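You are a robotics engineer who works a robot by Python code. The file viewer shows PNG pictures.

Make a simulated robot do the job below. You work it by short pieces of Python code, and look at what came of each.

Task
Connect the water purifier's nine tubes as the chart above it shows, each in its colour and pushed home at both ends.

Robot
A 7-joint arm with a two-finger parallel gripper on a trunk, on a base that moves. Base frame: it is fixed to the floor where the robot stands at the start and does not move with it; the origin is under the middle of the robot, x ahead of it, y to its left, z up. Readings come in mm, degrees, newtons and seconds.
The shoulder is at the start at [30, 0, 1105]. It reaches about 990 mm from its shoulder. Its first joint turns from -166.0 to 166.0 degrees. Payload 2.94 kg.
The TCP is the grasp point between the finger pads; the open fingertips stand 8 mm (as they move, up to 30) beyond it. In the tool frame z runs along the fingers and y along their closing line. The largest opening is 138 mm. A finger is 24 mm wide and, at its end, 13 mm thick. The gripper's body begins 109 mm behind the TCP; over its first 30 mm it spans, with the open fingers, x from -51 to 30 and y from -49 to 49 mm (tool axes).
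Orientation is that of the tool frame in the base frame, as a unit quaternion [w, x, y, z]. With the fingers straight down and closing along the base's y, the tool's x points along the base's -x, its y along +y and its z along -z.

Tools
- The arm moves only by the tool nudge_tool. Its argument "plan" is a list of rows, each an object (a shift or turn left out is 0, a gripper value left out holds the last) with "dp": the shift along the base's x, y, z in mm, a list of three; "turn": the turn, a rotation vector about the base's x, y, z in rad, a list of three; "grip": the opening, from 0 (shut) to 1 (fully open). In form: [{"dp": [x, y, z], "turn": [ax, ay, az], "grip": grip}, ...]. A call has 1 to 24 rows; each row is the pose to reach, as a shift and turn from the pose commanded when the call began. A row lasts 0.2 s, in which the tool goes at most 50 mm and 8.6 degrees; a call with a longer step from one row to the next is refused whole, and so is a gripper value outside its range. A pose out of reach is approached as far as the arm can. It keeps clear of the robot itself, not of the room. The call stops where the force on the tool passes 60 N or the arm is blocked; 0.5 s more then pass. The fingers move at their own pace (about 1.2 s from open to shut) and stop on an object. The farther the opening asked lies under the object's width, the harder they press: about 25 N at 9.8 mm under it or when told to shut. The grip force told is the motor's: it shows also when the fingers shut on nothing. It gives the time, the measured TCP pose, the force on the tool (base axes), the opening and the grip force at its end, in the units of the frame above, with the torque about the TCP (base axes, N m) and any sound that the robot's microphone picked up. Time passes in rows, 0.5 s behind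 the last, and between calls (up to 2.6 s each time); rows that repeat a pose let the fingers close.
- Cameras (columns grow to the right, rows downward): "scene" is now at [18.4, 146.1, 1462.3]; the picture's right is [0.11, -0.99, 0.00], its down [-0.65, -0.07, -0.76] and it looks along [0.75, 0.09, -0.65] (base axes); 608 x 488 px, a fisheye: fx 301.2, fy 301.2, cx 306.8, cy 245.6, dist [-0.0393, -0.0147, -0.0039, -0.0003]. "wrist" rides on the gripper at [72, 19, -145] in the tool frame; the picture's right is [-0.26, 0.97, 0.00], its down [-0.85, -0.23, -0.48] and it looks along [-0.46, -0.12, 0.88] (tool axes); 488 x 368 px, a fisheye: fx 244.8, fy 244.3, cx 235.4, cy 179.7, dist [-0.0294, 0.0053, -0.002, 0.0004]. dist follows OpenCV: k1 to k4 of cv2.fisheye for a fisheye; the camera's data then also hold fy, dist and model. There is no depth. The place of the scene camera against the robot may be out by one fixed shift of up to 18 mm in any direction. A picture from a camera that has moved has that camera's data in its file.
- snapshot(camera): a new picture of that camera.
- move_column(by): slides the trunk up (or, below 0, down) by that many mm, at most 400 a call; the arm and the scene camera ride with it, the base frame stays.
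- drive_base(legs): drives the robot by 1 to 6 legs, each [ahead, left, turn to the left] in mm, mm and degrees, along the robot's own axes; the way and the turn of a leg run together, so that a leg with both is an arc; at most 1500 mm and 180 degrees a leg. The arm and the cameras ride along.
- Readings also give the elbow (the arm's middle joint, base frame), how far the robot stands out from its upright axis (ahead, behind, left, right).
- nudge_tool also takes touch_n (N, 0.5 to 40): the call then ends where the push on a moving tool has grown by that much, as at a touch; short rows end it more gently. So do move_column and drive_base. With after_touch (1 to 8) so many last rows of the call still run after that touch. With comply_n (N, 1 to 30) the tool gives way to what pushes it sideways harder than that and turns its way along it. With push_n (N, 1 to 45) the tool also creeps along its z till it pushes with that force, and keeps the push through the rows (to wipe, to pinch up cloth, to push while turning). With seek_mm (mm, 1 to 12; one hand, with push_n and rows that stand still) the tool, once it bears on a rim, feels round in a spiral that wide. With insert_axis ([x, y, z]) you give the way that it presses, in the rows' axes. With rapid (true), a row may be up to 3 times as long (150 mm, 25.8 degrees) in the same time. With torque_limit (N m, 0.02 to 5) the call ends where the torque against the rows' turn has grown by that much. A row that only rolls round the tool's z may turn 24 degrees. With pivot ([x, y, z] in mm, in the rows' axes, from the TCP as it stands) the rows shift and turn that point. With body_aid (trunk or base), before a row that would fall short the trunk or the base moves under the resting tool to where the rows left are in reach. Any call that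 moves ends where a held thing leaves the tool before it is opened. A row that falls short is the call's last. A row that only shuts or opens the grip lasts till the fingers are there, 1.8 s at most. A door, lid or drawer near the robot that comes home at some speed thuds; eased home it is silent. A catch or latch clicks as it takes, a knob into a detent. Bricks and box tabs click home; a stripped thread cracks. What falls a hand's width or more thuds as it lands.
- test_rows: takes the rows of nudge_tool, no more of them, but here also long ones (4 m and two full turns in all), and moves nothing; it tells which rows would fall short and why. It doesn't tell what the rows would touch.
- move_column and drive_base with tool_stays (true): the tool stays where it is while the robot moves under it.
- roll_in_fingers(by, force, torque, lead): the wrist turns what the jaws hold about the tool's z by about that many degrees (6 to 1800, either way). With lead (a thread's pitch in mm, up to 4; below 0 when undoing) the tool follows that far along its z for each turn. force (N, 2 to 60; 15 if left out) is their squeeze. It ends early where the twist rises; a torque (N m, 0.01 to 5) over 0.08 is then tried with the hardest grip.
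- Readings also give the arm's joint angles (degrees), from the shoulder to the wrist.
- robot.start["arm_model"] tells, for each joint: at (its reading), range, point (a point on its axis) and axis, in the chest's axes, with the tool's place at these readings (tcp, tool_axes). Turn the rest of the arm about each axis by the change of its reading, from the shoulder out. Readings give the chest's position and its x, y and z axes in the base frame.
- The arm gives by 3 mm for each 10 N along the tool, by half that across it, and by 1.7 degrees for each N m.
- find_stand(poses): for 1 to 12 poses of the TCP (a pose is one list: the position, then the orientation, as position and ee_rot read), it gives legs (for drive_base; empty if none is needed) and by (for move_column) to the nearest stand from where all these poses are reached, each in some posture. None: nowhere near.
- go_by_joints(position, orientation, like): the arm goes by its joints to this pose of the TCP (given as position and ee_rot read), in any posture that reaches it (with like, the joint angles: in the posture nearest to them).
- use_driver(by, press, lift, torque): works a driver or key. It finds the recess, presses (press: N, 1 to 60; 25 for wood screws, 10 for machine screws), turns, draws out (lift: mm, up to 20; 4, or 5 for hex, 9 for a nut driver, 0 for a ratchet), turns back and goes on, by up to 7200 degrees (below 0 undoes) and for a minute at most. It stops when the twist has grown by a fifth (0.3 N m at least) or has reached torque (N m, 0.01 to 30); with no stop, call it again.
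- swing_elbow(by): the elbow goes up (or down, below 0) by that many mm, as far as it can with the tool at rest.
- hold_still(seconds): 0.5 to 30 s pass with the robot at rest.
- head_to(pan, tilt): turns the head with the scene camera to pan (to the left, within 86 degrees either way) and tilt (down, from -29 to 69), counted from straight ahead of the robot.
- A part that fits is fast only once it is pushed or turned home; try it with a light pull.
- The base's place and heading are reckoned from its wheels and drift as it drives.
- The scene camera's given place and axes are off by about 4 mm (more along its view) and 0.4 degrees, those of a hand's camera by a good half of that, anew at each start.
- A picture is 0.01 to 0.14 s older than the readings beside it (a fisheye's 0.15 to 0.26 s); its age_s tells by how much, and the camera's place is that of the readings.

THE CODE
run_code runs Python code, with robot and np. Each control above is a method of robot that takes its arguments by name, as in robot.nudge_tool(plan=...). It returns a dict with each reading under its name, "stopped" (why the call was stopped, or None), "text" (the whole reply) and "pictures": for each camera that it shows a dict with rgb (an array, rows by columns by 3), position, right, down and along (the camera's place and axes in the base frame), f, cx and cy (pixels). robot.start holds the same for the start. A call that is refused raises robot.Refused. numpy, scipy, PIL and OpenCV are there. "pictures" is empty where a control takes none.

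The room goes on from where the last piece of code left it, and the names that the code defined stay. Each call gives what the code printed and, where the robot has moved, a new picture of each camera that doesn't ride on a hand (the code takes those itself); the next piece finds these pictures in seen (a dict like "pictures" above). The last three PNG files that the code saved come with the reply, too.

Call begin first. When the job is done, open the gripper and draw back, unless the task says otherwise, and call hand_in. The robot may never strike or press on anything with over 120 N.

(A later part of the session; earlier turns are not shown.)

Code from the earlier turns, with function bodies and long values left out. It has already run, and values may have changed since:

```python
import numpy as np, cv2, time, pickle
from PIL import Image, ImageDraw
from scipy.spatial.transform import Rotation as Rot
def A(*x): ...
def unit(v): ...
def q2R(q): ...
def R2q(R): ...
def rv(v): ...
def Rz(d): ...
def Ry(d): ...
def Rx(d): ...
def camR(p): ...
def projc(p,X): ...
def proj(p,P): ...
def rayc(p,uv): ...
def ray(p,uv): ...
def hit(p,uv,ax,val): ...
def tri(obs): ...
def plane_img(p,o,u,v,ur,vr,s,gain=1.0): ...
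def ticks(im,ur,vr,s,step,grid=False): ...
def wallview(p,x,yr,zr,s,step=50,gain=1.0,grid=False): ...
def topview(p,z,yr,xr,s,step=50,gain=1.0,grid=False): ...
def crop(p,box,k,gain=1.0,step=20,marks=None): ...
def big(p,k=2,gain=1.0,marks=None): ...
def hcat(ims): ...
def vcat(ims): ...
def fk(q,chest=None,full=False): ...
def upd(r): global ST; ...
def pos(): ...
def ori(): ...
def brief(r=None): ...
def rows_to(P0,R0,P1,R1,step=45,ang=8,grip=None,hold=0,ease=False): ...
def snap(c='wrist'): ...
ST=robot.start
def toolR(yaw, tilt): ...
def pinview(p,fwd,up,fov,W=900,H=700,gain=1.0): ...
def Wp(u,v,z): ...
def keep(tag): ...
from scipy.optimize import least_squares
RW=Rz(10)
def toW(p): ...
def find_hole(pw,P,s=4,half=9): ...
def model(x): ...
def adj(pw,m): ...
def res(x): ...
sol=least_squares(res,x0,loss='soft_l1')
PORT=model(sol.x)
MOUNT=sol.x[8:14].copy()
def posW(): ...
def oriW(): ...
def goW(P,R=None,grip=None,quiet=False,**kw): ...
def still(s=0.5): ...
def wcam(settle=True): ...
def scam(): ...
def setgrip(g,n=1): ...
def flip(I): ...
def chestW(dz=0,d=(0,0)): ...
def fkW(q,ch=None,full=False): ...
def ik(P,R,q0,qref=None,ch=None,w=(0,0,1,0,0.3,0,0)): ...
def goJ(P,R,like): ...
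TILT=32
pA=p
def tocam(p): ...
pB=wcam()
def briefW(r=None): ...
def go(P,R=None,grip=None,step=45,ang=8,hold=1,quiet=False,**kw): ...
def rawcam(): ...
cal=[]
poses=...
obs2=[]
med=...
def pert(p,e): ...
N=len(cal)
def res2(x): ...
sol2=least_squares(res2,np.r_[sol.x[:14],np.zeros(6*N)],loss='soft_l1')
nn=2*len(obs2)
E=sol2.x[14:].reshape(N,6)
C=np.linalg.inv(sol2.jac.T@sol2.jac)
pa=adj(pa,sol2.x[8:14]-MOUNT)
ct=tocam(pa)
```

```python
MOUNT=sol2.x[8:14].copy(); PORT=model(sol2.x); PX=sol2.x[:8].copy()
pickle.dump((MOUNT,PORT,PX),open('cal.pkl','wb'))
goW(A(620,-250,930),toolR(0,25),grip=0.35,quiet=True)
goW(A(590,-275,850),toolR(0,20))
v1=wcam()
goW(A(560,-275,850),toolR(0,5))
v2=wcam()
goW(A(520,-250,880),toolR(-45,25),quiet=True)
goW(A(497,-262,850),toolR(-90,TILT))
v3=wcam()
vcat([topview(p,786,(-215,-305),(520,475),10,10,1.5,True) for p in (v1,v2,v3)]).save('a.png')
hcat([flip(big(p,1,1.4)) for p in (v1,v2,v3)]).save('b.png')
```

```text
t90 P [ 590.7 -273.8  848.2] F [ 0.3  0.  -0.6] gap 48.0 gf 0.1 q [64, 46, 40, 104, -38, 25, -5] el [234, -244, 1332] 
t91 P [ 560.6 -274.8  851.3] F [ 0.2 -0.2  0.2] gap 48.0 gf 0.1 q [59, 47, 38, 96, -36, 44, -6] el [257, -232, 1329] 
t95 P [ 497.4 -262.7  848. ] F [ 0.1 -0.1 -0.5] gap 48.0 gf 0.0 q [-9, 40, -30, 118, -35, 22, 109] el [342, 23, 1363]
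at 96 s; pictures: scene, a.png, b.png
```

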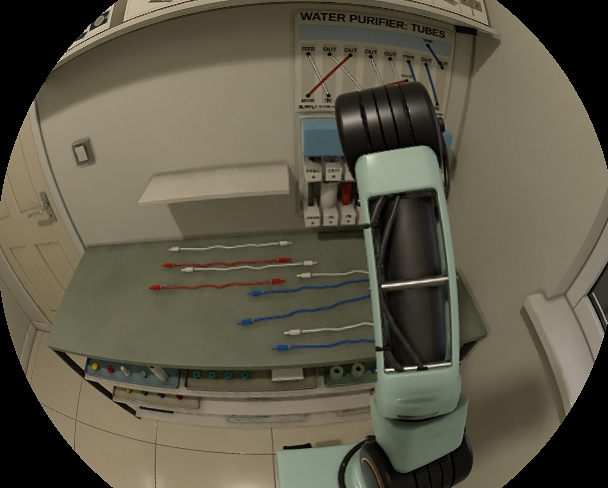

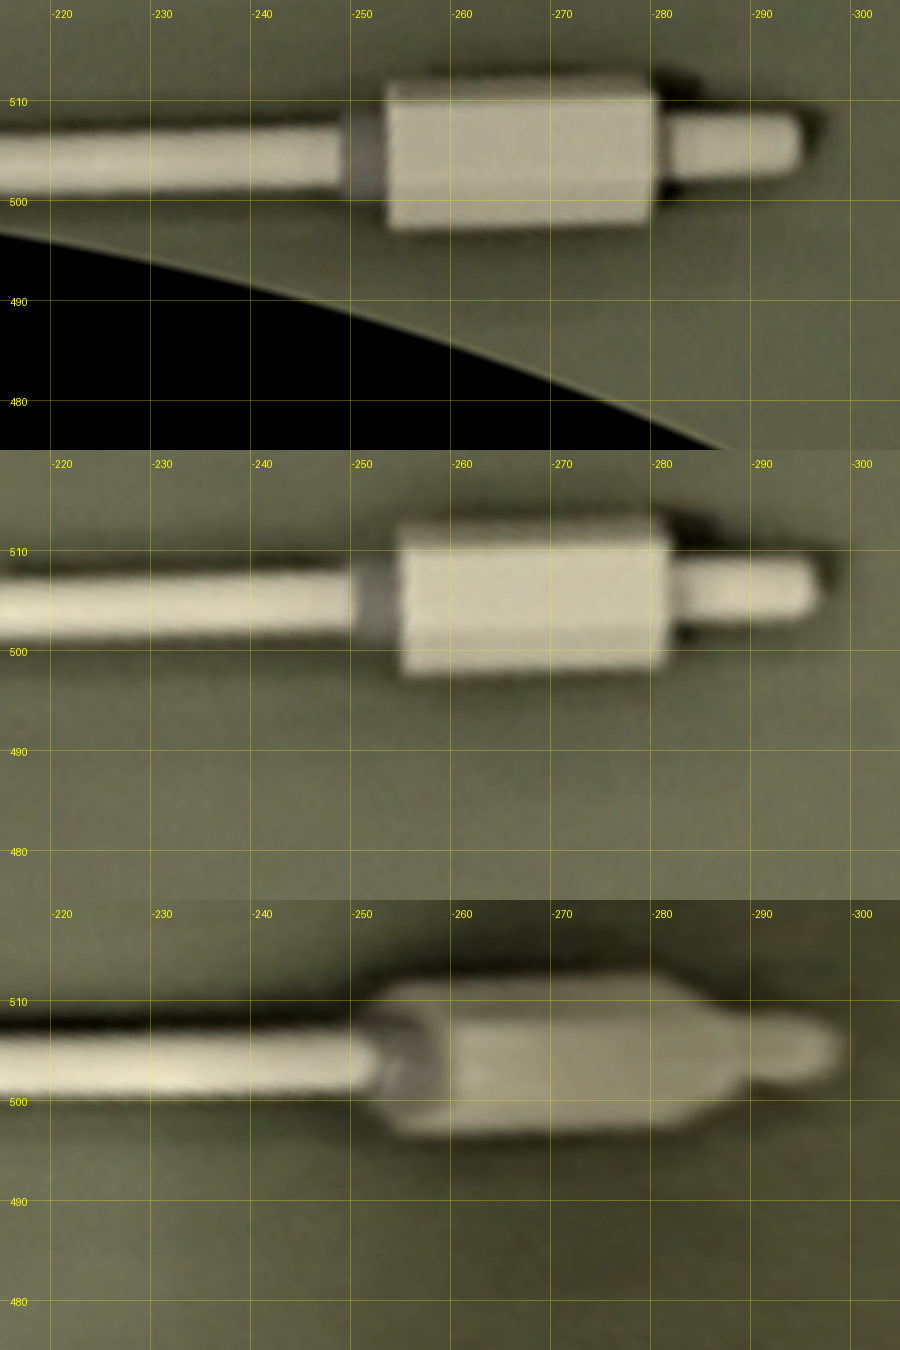

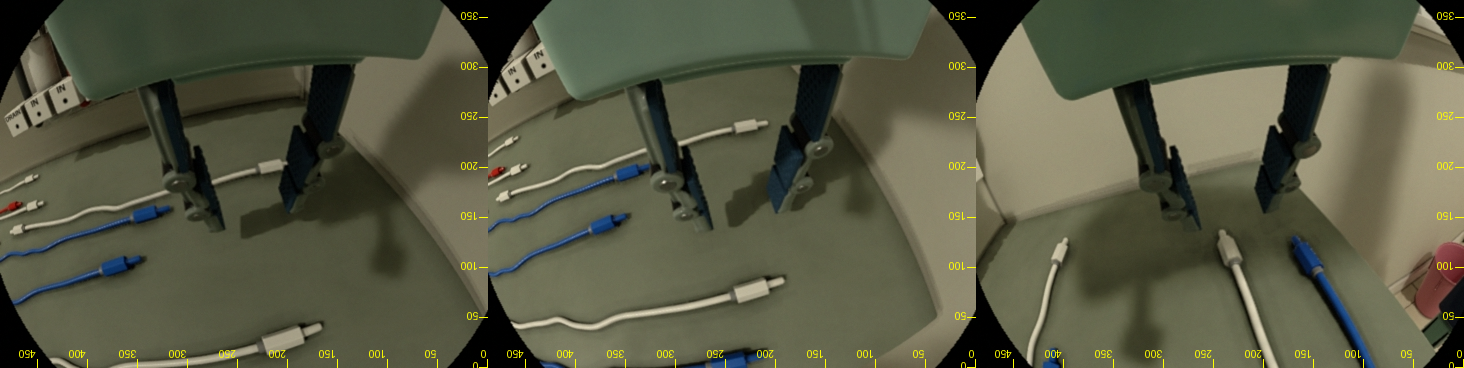

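```python
src7=r'''
from scipy.optimize import minimize
ZAX=786.0; HL=26.3; SL=14.8; HR=7.5
def ring(x,r,n=12,ph=0):
    a=np.arange(n)*2*np.pi/n+np.radians(ph); return np.stack([np.full(n,float(x)),r*np.cos(a),r*np.sin(a)],1)
def plug_parts(roll=0):
    return [np.r_[ring(-HL,HR,6,roll),ring(0,HR,6,roll)],np.r_[ring(0,3.2),ring(SL-1.2,3.2),ring(SL,2.2)],np.r_[ring(-HL-4.5,4.6),ring(-HL,4.6)],np.r_[ring(-HL-14,3.2),ring(-HL-4.5,3.2)]]
def plugR(head,pitch=0): return Rz(head)@Ry(-pitch)
def plug_polys(p,O,R,roll=0):
    return [cv2.convexHull(proj(p,O+X@R.T).astype(np.float32))[:,0] for X in plug_parts(roll)]
def likelihood(rgb,col):
    f=rgb.astype(np.float32)+4; r,g,b=f[...,0],f[...,1],f[...,2]
    if col=='r': return np.clip((r-g)/(r+g),0,0.5)
    if col=='b': return np.clip((b-r)/(b+r)+0.15,0,0.6)
    return np.log((r+g+b)/3)
def poly_sd(poly,X,Y):
    # signed distance (approx, >0 inside) to convex polygon
    c=poly.mean(0); d=np.full(X.shape,1e9,np.float32)
    for i in range(len(poly)):
        a,b=poly[i],poly[(i+1)%len(poly)]; e=b-a; n=np.array([-e[1],e[0]])/(np.hypot(*e)+1e-9)
        if n@(c-a)<0: n=-n
        d=np.minimum(d,(X-a[0])*n[0]+(Y-a[1])*n[1])
    return d
def plug_score(p,L,O,R,roll=0,sig=1.0):
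    ps=plug_polys(p,O,R,roll); al=np.concatenate(ps); m=int(3*sig+2)
    x0,y0=np.maximum(al.min(0).astype(int)-m,0); x1,y1=np.minimum(al.max(0).astype(int)+m+1,[L.shape[1],L.shape[0]])
    if x1-x0<4 or y1-y0<4: return -1e3
    Y,X=np.mgrid[y0:y1,x0:x1].astype(np.float32)
    sd=[poly_sd(q,X,Y) for q in ps]
    d=np.maximum(sd[0],sd[1]); ex=np.maximum(sd[2],sd[3])
    w=d/sig*np.exp(-0.5*(d/sig)**2)*np.clip(-ex,0,1)
    wi=np.clip(w,0,None); wo=np.clip(-w,0,None); S=L[y0:y1,x0:x1]
    return float((wi*S).sum()/(wi.sum()+1e-6)-(wo*S).sum()/(wo.sum()+1e-6))
def fit_plug(ps,col,u,v,head,z=ZAX,span=8,hspan=12,roll=0,pitch=0):
    ps=ps if isinstance(ps,list) else [ps]
    Ls=[likelihood(p['rgb'],col) for p in ps]
    def f(x,sig):
        R=plugR(x[2],pitch); O=A(x[0],x[1],z)+R[:,0]*HL/2
        return -np.mean([plug_score(p,L,O,R,roll,sig) for p,L in zip(ps,Ls)])
    g=[(f((u+a,v+b,head+h),2.2),u+a,v+b,head+h) for a in np.arange(-span,span+.1,2.67) for b in np.arange(-span,span+.1,2.67) for h in np.arange(-hspan,hspan+.1,12)]
    x=np.array(min(g)[1:])
    for sig in (1.8,1.0):
        s=minimize(f,x,args=(sig,),method='Nelder-Mead',options=dict(initial_simplex=x+np.r_[np.zeros((1,3)),np.diag([1.5,1.5,4])],xatol=0.03,fatol=1e-5)); x=s.x
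    return x,-s.fun   # hexagon centre u,v and heading
def show_plug(p,C,R,k=6,half=45,gain=1.5,roll=0,marks=None):
    O=np.asarray(C,float)+R[:,0]*HL/2; c=proj(p,C).astype(int); box=(c[0]-half,c[1]-half,c[0]+half,c[1]+half)
    I=crop(p,box,k,gain,1000,marks); d=ImageDraw.Draw(I,'RGBA')
    for q in plug_polys(p,O,R,roll)[:3]:
        pts=[((a-box[0])*k,(b-box[1])*k) for a,b in q]; d.line(pts+pts[:1],fill=(255,0,255,200))
    return flip(I)
'''
open('lib7.py','w').write(src7); exec(src7)
ims=[]
for p in (v1,v2,v3):
    t=time.time(); x,s=fit_plug(p,'w',502,-265,-90); print(x,s,time.time()-t); ims.append(show_plug(p,A(x[0],x[1],ZAX),plugR(x[2]),5))
for p in (v3,):
    x,s=fit_plug(p,'b',446,-240,-90); print(x,s); ims.append(show_plug(p,A(x[0],x[1],ZAX),plugR(x[2]),5))
hcat(ims).save('a.png')
```

```text
[ 504.59 -266.67  -87.91] 0.8428351879119873 1.5083413124084473
[ 505.29 -268.2   -87.86] 0.7795314788818359 1.6485161781311035
[ 504.61 -268.3   -88.32] 0.825106143951416 1.510608196258545
[ 449.44 -234.81  -91.49] 0.4034397006034851
at 96 s; pictures: a.png
```

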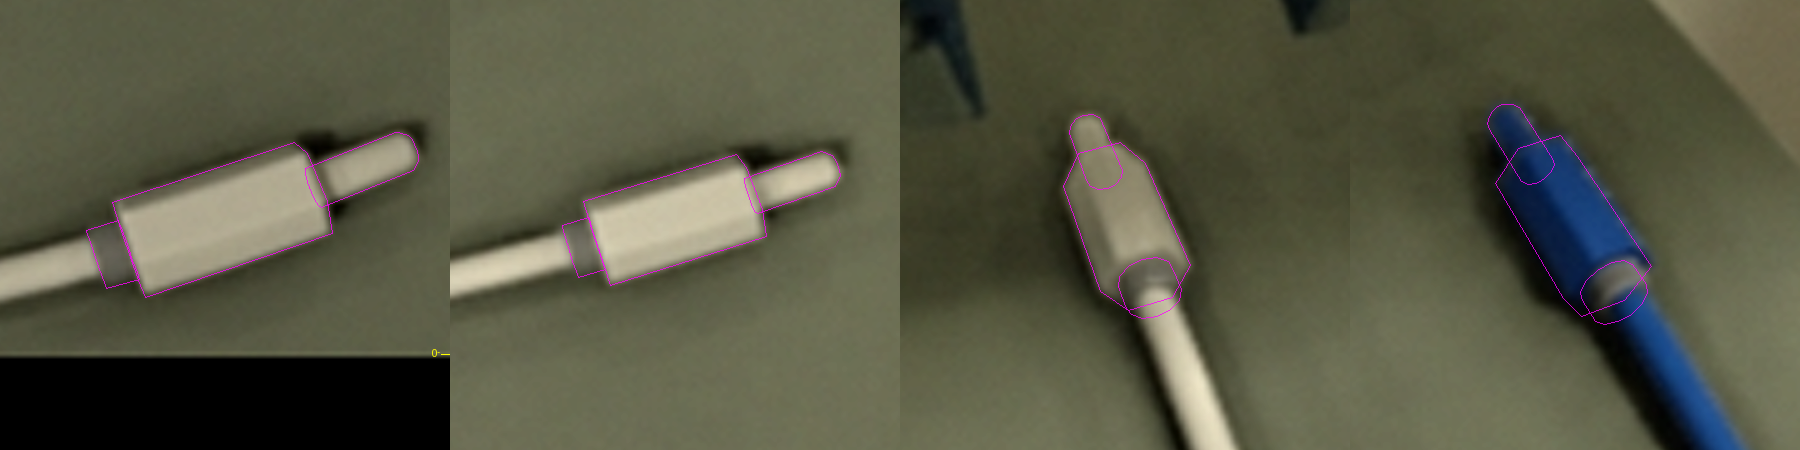

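```python
src8=r'''
TILT=30.0; SF=27.0; ZG=811.5
def likelihood(rgb,col):
    f=rgb.astype(np.float32)+4; r,g,b=f[...,0],f[...,1],f[...,2]
    if col=='r': return np.clip((r-g)/(r+g+30),-0.05,0.6)
    if col=='b': return np.clip((b-r)/(b+r+30),-0.2,0.6)
    return np.log((r+g+b)/3)
def head_tilt(R=None):
    R=oriW() if R is None else R
    y=R[:,1]; h=np.degrees(np.arctan2(-y[0],y[1])); z=Rz(-h)@R[:,2]
    if h<-135: h+=360
    return h,np.degrees(np.arctan2(z[0],-z[2]))
def runposes(poses,grip=None,hold=1,**kw):
    # poses: list of (P,R) in W, already spaced
    poses=list(poses)+[poses[-1]]*hold; r=None; i=0
    while i<len(poses):
        P0,R0=pos(),ori(); rows=[]
        for P,R in poses[i:i+24]:
            row={'dp':(RW@P-P0).tolist(),'turn':Rot.from_matrix(RW@R@R0.T).as_rotvec().tolist()}
            if grip is not None: row['grip']=float(grip)
            rows.append(row)
        r=upd(robot.nudge_tool(plan=rows,**kw)); i+=24
        if r['stopped'] or 'out of reach' in r['text']:
            briefW(r); raise RuntimeError('move ended early')
    return r
def path(wps,grip=None,step=40,ang=7,hold=1,quiet=False,**kw):
    # wps: (u,v,z,heading,tilt)
    cur=np.r_[posW(),head_tilt()]; poses=[]
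    for w in wps:
        w=np.array(w,float); d=w-cur
        n=max(1,int(np.ceil(max(np.linalg.norm(d[:3])/step,np.hypot(d[3],d[4])/ang))))
        for i in range(1,n+1):
            c=cur+d*i/n; poses.append((c[:3],toolR(c[3],c[4])))
        cur=w
    r=runposes(poses,grip,hold,**kw)
    if not quiet: briefW(r)
    return r
def grasp_pose(x,dz=0,back=0):
    d=Rz(x[2])[:,0]; P=A(x[0],x[1],ZG+dz)-d*(SF-HL/2+back)
    return (P[0],P[1],P[2],x[2],TILT)
def hover(col,u,v,head,via=(),gap=32,dz=40,span=10,hspan=12,name='a.png'):
    path(list(via)+[grasp_pose((u,v,head),dz)],grip=gap/138,quiet=True)
    p=wcam(); x,s=fit_plug(p,col,u,v,head,span=span,hspan=hspan); print('plug',x,round(s,2)); briefW()
    I=hcat([flip(big(p,1,1.5)),show_plug(p,A(x[0],x[1],ZAX),plugR(x[2]),4)])
    if name: I.save(name)
    return x,s,I
'''
open('lib8.py','w').write(src8); exec(src8)
print(fit_plug(v3,'b',446,-240,-90))
x,s,I=hover('b',446,150,90,via=[(497,-262,920,-90,25),(520,-50,950,0,10),(480,100,920,90,25)],span=14)
```

```text
(array([ 449.06, -234.73,  -90.36]), np.float64(0.3050291836261749))
plug [450.32 147.1   89.5 ] 0.28
t104 P [446.3 136.4 850.8] F [-0.4 -0.   0.2] gap 32.3 gf 0.0 q [44, 41, 51, 131, -3, 20, -89] el [289, -159, 1359]
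at 104 s; pictures: scene, a.png
```

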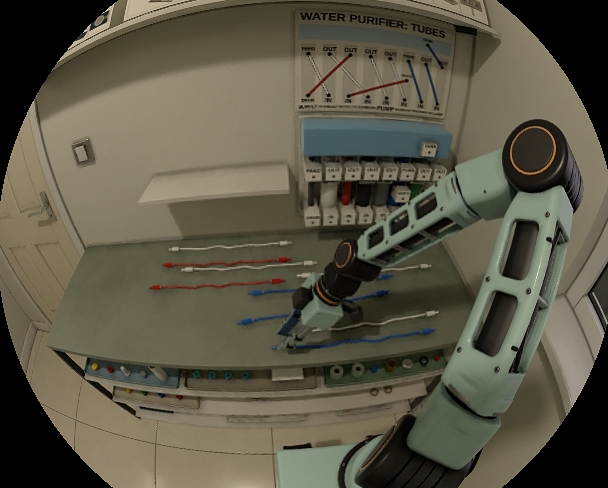

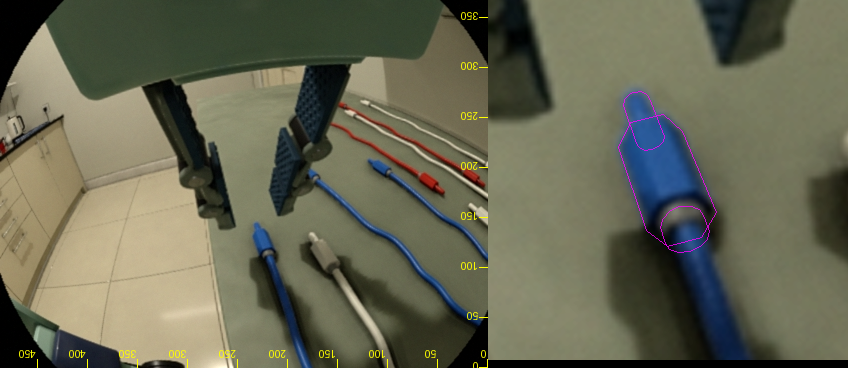

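```python
x[1]+=1.0
path([grasp_pose(x,20)],quiet=True,hold=0); path([grasp_pose(x,0)],step=8,hold=2)
p0=wcam(); x0,s=fit_plug(p0,'b',*x,span=3,hspan=0); print(x0,s,posW())
setgrip(0); still(); briefW()
p1=wcam()
hcat([show_plug(p,A(x[0],x[1],ZAX),plugR(x[2]),7) for p in (p0,p1)]).save('a.png')
```

```text
t106 P [451.3 135.5 813. ] F [ 0.1 -0.4  1.2] gap 32.3 gf 0.0 q [40, 47, 45, 130, -6, 15, -89] el [321, -164, 1334] 
[449.63 147.84  90.52] 0.2613949775695801 [451.1  135.63 813.  ]
t107 P [451.1 135.6 812.9] F [-0.1 -0.1  0.6] gap 15.2 gf 25.6 q [40, 47, 45, 130, -6, 15, -89] el [321, -164, 1334]
at 108 s; pictures: scene, a.png
```

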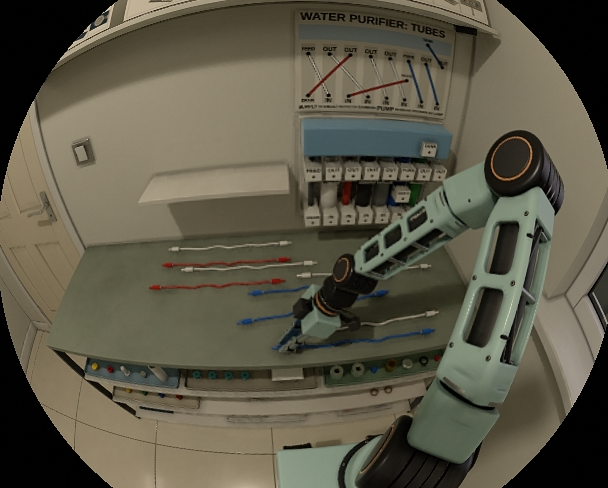

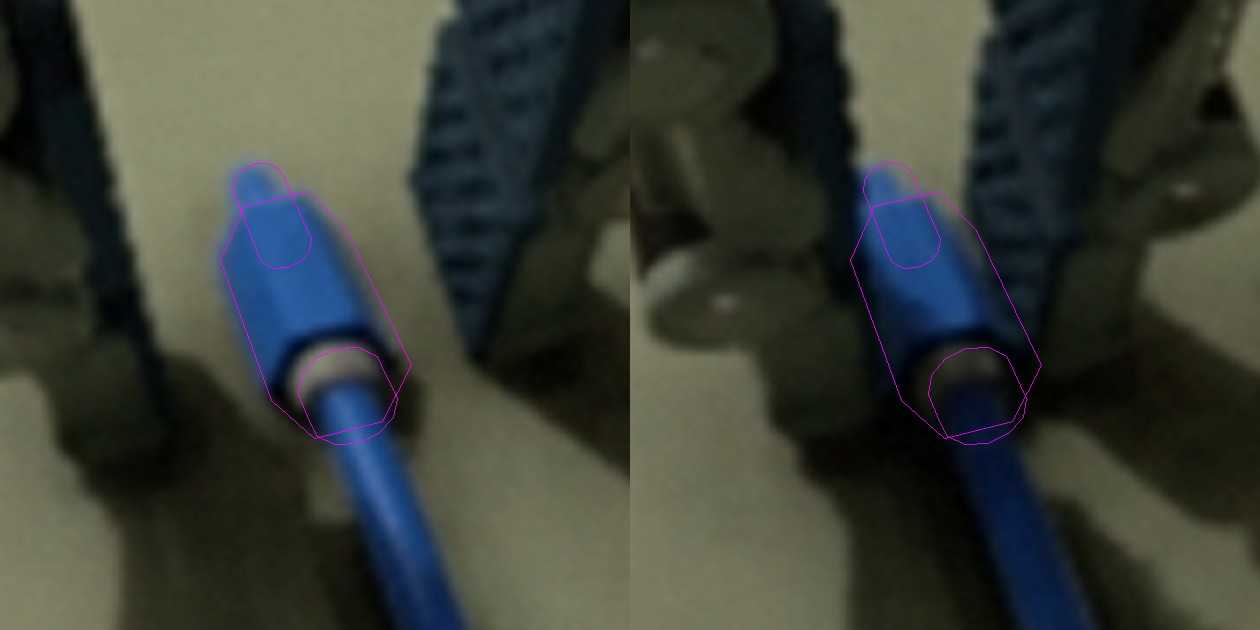

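```python
P=posW()
path([(P[0],P[1]+10,P[2]+130,90,TILT)],step=20)
p2=wcam(); s2=scam()
hcat([flip(big(p2,2,1.4)),crop(s2,(240,240,480,380),4,1.4)]).save('a.png')
```

```text
t110 P [450.  146.5 941.2] F [ 0.6 -0.3 -0.6] gap 15.2 gf 24.5 q [54, 31, 65, 129, 4, 33, -86] el [228, -141, 1408]
at 110 s; pictures: scene, a.png
```

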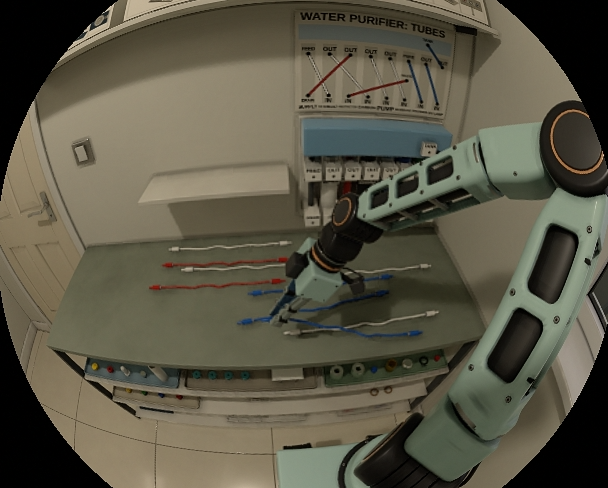

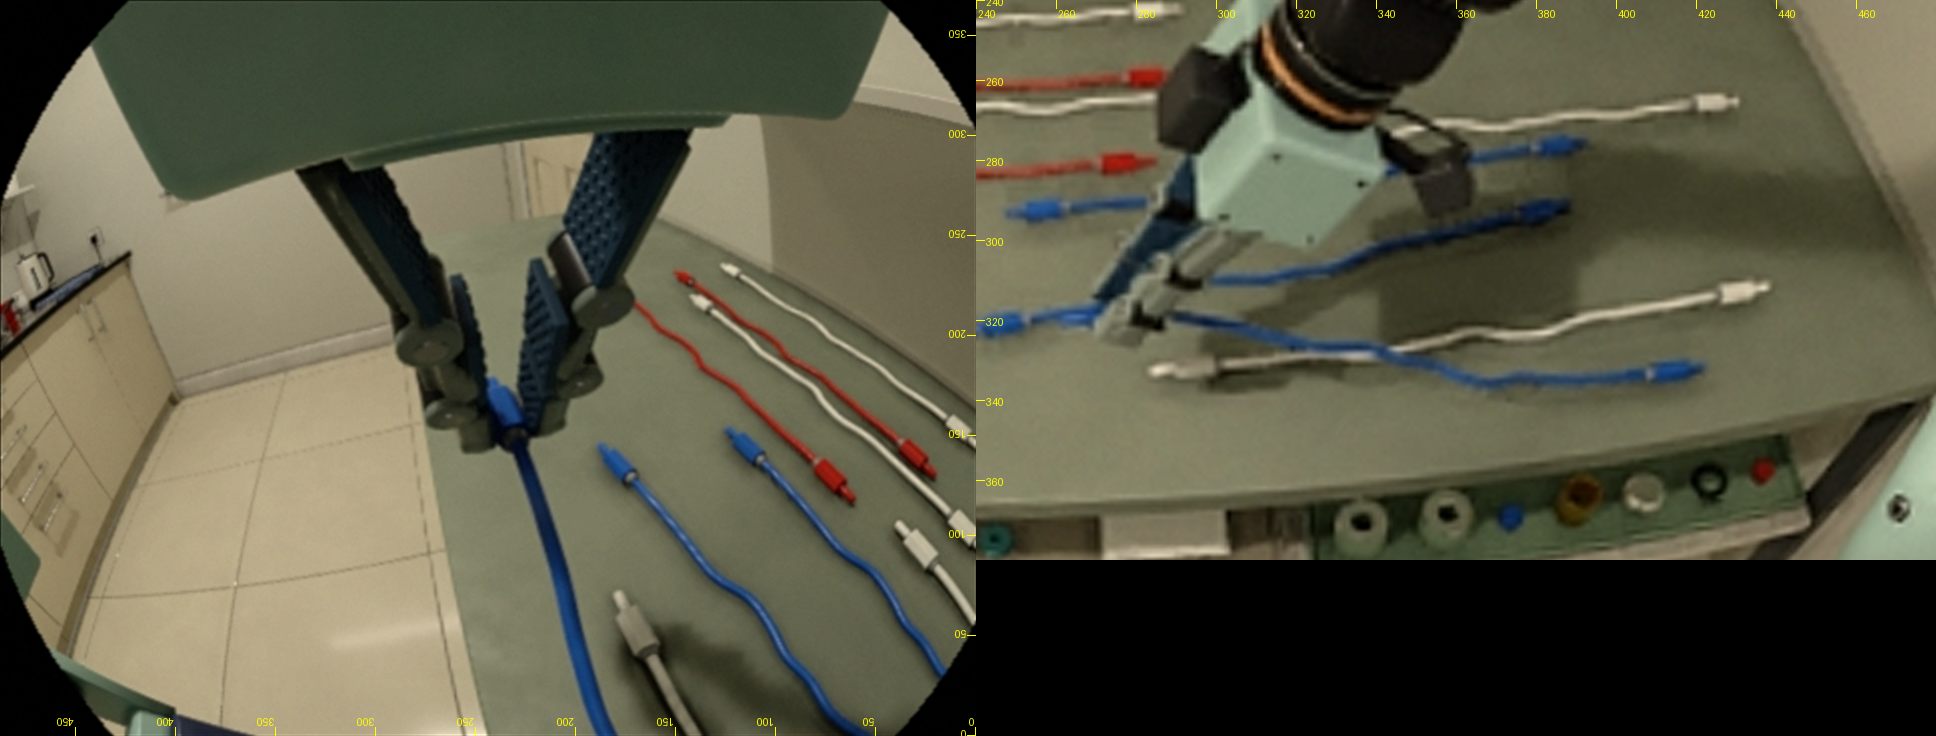

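```python
path([(460,160,1086,90,TILT)],step=20)
still(1.0); s3=scam()
hcat([wallview(s3,452,(260,-280),(1120,740),2,50,1.4,True)]).save('a.png')
```

```text
t112 P [ 459.8  157.9 1085.9] F [-0.7  0.1  0.2] gap 15.2 gf 25.0 q [74, 17, 88, 117, 15, 56, -86] el [151, -90, 1452]
at 113 s; pictures: scene, a.png
```

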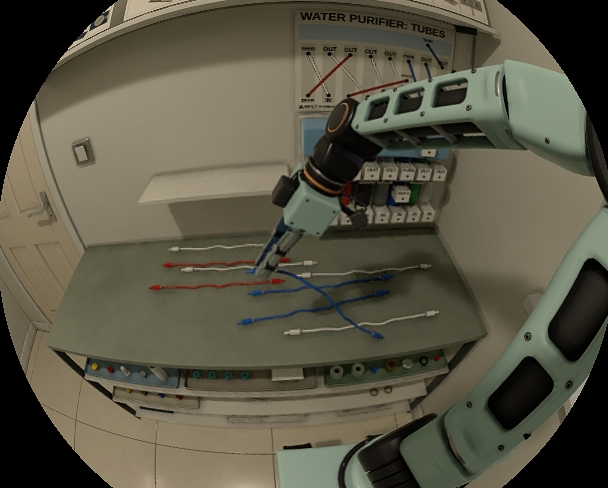

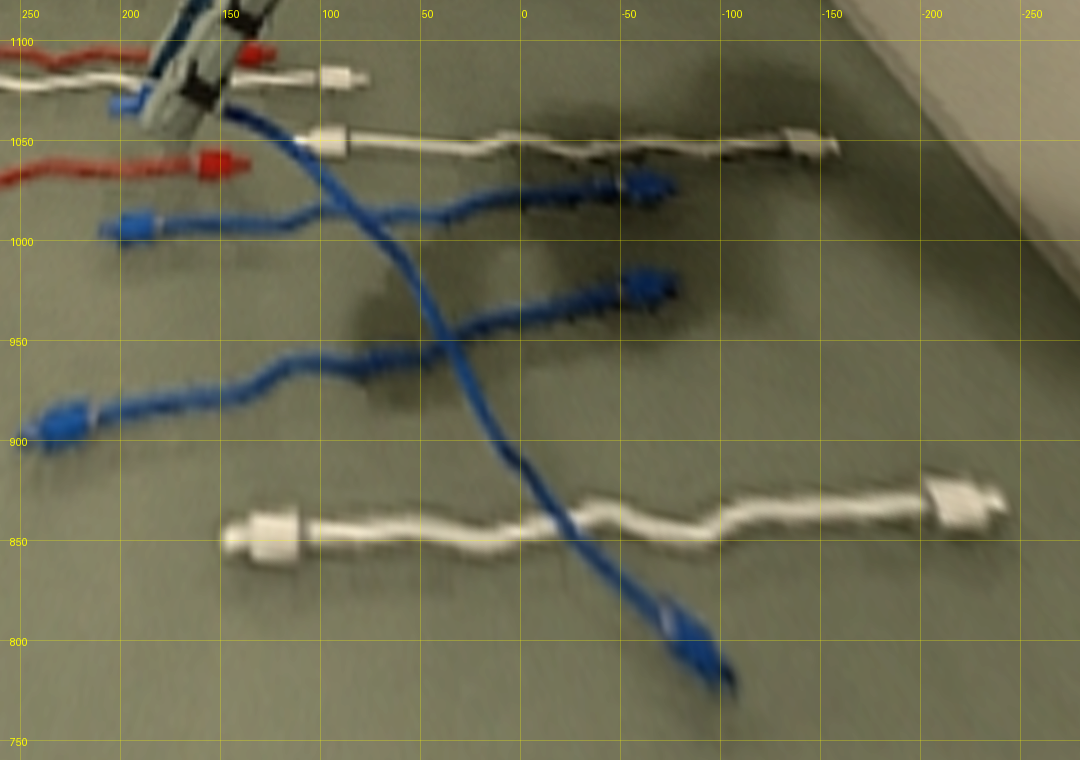

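```python
def release(gap=34,up=50):
    setgrip(gap/138); P=posW(); h,t=head_tilt()
    path([(P[0],P[1],P[2]+up,h,t)],step=25,quiet=True,hold=0)
path([(445,300,900,90,TILT),(435,450,835,90,TILT),(430,690,825,90,TILT),(430,700,813,90,TILT)],step=30)
release(); briefW()
```

```text
t119 P [428.6 699.2 812.5] F [ 0.2 -0.2 -0.5] gap 15.2 gf 24.8 q [-51, 69, 18, 56, 0, 32, -37] el [301, 277, 1205] 
t121 P [428.  699.8 861.7] F [-0.5 -0.2  0. ] gap 33.9 gf 0.1 q [-51, 64, 18, 56, 0, 35, -35] el [295, 268, 1232]
at 121 s; pictures: scene
```

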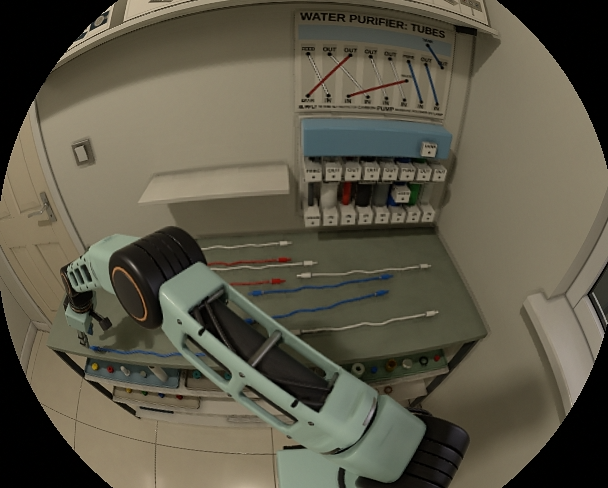

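```python
src9=r'''
def fine(P,R,n=2,tol=0.5):
    for i in range(n):
        e=np.asarray(P,float)-posW(); w=Rot.from_matrix(R@oriW().T).as_rotvec()
        if np.linalg.norm(e)<tol and np.degrees(np.linalg.norm(w))<0.3: break
        runposes([(np.asarray(P,float),R)],hold=1)
def grab(col,x,name='a.png',pre=None):
    x=np.array(x,float)
    path([grasp_pose(x,16)],quiet=True,hold=0); path([grasp_pose(x,3)],step=8,hold=1,quiet=True)
    p0=wcam(); x0,s=fit_plug(p0,col,*x,span=3,hspan=0)
    if np.hypot(*(x0-x)[:2])>5 or abs(x0[2]-x[2])>8:
        print('fit moved',x,x0); show_plug(p0,A(x0[0],x0[1],ZAX),plugR(x0[2]),7).save(name); raise RuntimeError('check')
    x0[2]=(x0[2]+x[2])/2
    g=grasp_pose(x0); fine(g[:3],toolR(g[3],g[4]),2,0.7)
    p0=wcam(False)
    setgrip(0); p1=wcam(); print('grab',x0,round(s,2),end=' '); briefW()
    I=hcat(([pre] if pre else [])+[show_plug(p,A(x0[0],x0[1],ZAX),plugR(x0[2]),4) for p in (p0,p1)])
    if name: I.save(name)
    if not 11<ST['finger_gap']<17: raise RuntimeError('gap')
    return x0,p0,p1,I
'''
open('lib9.py','w').write(src9); exec(src9)
x,s,I=hover('w',495,112,91,via=[(450,400,900,90,TILT)],span=14)
```

```text
plug [494.13 115.69  91.95] 0.43
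t125 P [497.4  98.  852.1] F [0.3 0.4 0.3] gap 31.6 gf 0.1 q [45, 45, 48, 121, -4, 29, -94] el [301, -172, 1345]
at 125 s; pictures: scene, a.png
```

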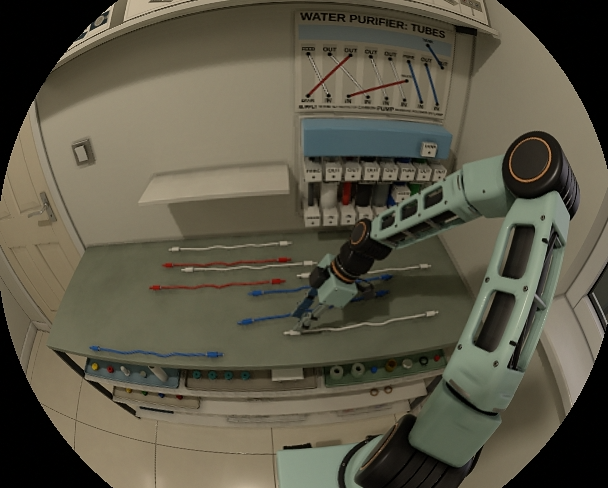

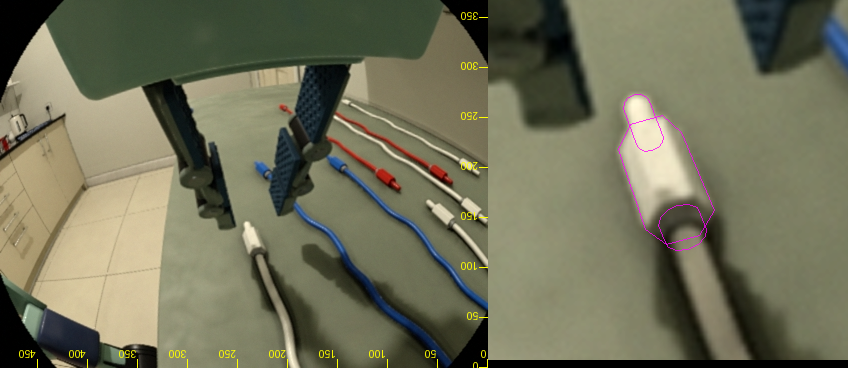

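```python
x0,p0w,p1w,I1=grab('w',x)
P=posW()
path([(P[0]-3,P[1]+10,840,90,TILT),(478,250,840,90,TILT),(478,540,825,90,TILT),(478,550,813,90,TILT)],step=30,quiet=True)
release()
x,s,I2=hover('b',532,238,99,via=[(500,400,880,90,TILT)],span=14)
hcat([I1,I2]).save('a.png')
```

```text
grab [492.66 113.55  91.78] 0.58 t129 P [491.3 100.  810.6] F [-0.6 -0.4  1.8] gap 15.1 gf 24.5 q [42, 50, 44, 121, -6, 24, -94] el [323, -180, 1319] 
plug [536.02 239.63  99.82] 0.29
t138 P [535.  227.1 852.8] F [-0.2 -0.1  0.1] gap 31.6 gf 0.1 q [21, 48, 42, 107, 0, 33, -90] el [366, -82, 1326]
at 138 s; pictures: scene, a.png
```

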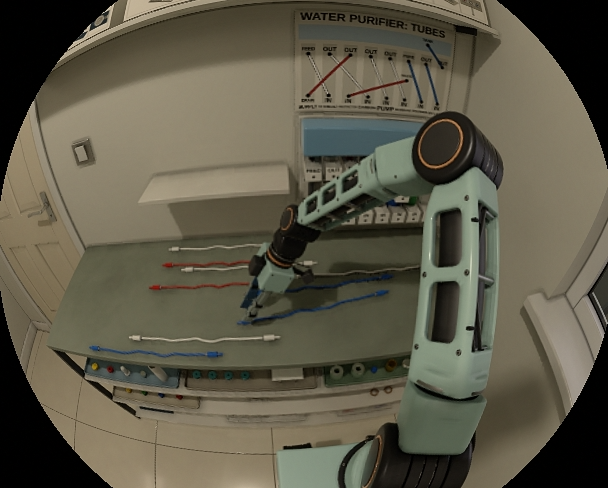

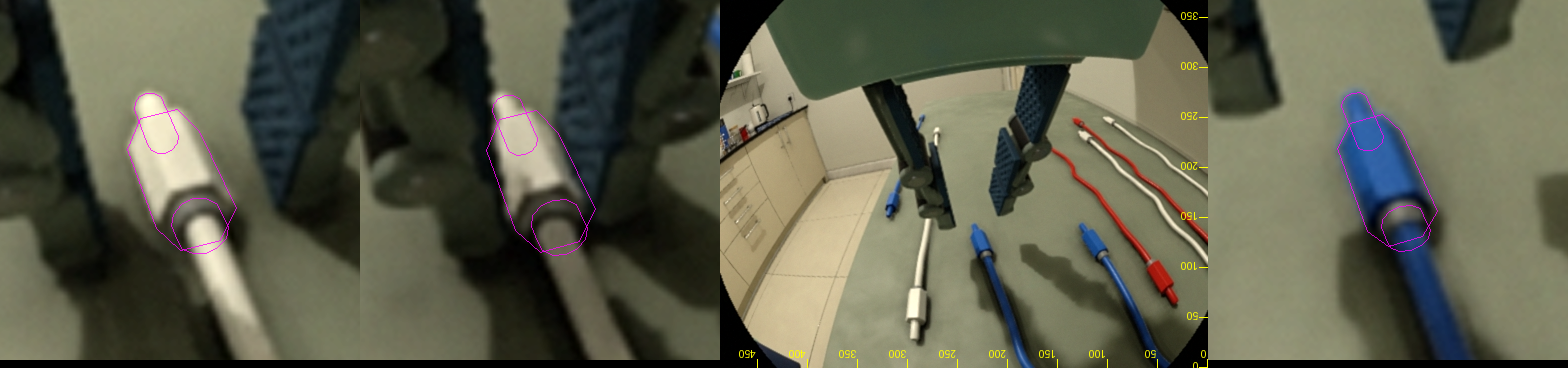

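```python
src10=r'''
def grab(col,x,name='a.png',pre=None,zg=None):
    x=np.array(x,float)
    path([grasp_pose(x,16)],quiet=True,hold=0); path([grasp_pose(x,2)],step=8,hold=1,quiet=True)
    p0=wcam(); x0,s=fit_plug(p0,col,*x,span=3,hspan=0)
    if np.hypot(*(x0-x)[:2])>5 or abs(x0[2]-x[2])>8:
        print('fit moved',x,x0); show_plug(p0,A(x0[0],x0[1],ZAX),plugR(x0[2]),7).save(name); raise RuntimeError('check')
    x0[2]=(x0[2]+x[2])/2
    g=grasp_pose(x0); runposes([(A(*g[:3]),toolR(g[3],g[4]))],hold=1)
    p0=wcam()
    setgrip(0); p1=wcam(); print('grab',x0,round(s,2),end=' '); briefW()
    I=hcat(([pre] if pre else [])+[show_plug(p,A(x0[0],x0[1],ZAX),plugR(x0[2]),4) for p in (p0,p1)])
    if name: I.save(name)
    if not 11<ST['finger_gap']<17: raise RuntimeError('gap')
    return x0,p0,p1,I
'''
open('lib10.py','w').write(src10); exec(src10)
x0,p0,p1,I1=grab('b',x)
P=posW()
path([(P[0]-2,P[1]+10,835,95,TILT),(530,350,835,90,TILT),(535,500,825,90,TILT),(535,510,813,90,TILT)],step=30,quiet=True)
release()
x,s,I2=hover('w',687,64,90,via=[(600,200,900,90,TILT),(680,70,880,90,TILT)],span=12)
hcat([I1,I2]).save('a.png')
```

```text
grab [534.48 239.43  99.78] 0.26 t142 P [537.8 226.  812.5] F [ 0.4 -0.1 -0. ] gap 15.3 gf 25.2 q [19, 53, 39, 106, -2, 30, -91] el [382, -78, 1302] 
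t144 P [531.7 396.3 831.8] F [-0.4  0.6  0.1] gap 0.0 gf 19.8 q [-7, 51, 32, 99, 7, 21, -71] el [383, 53, 1309] ['stopped in row 9: the held thing left the tool; the commanded pose is now the measured one']
Traceback (most recent call last):
  File "code29", line 21, in <module>
    path([(P[0]-2,P[1]+10,835,95,TILT),(530,350,835,90,TILT),(535,500,825,90,TILT),(535,510,813,90,TILT)],step=30,quiet=True)
    ~~~~^^^^^^^^^^^^^^^^^^^^^^^^^^^^^^^^^^^^^^^^^^^^^^^^^^^^^^^^^^^^^^^^^^^^^^^^^^^^^^^^^^^^^^^^^^^^^^^^^^^^^^^^^^^^^^^^^^^^^
RuntimeError: move ended early
at 144 s; pictures: scene, a.png
```

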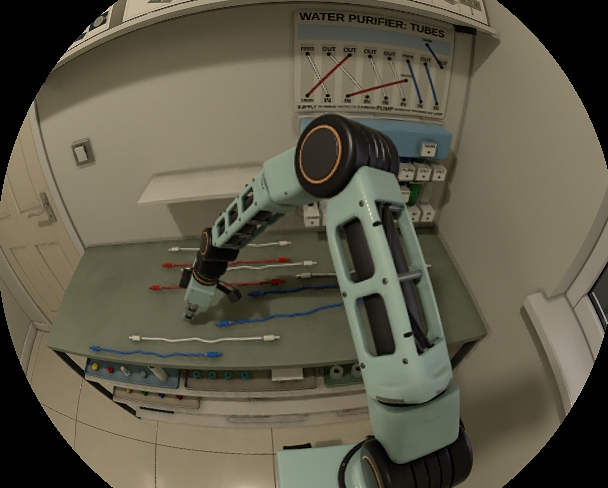

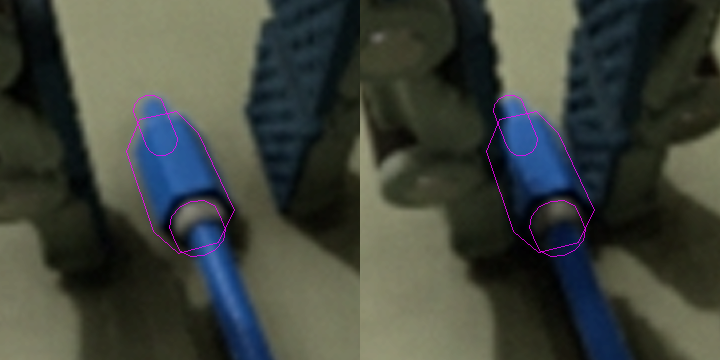

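```python
path([(530,380,900,90,TILT)],grip=0.6,quiet=True); setgrip(0.6)
p=wcam(); ct=tocam(p); g=ST['finger_gap']; print(g)
ims=[]
for y in (-g/2,g/2):
    ims.append(ticks(plane_img(ct,[0,y,0],[1,0,0],[0,0,1],(30,-30),(-40,45),8,2.5),(30,-30),(-40,45),8,10,True))
ct=tocam(p1w); ims.append(ticks(plane_img(tocam(p0w),[0,-16,0],[1,0,0],[0,0,1],(30,-30),(-40,45),8,2.5),(30,-30),(-40,45),8,10,True))
hcat(ims).save('a.png')
flip(big(p,2,1.8)).save('b.png')
```

```text
82.4
at 146 s; pictures: scene, a.png, b.png
```

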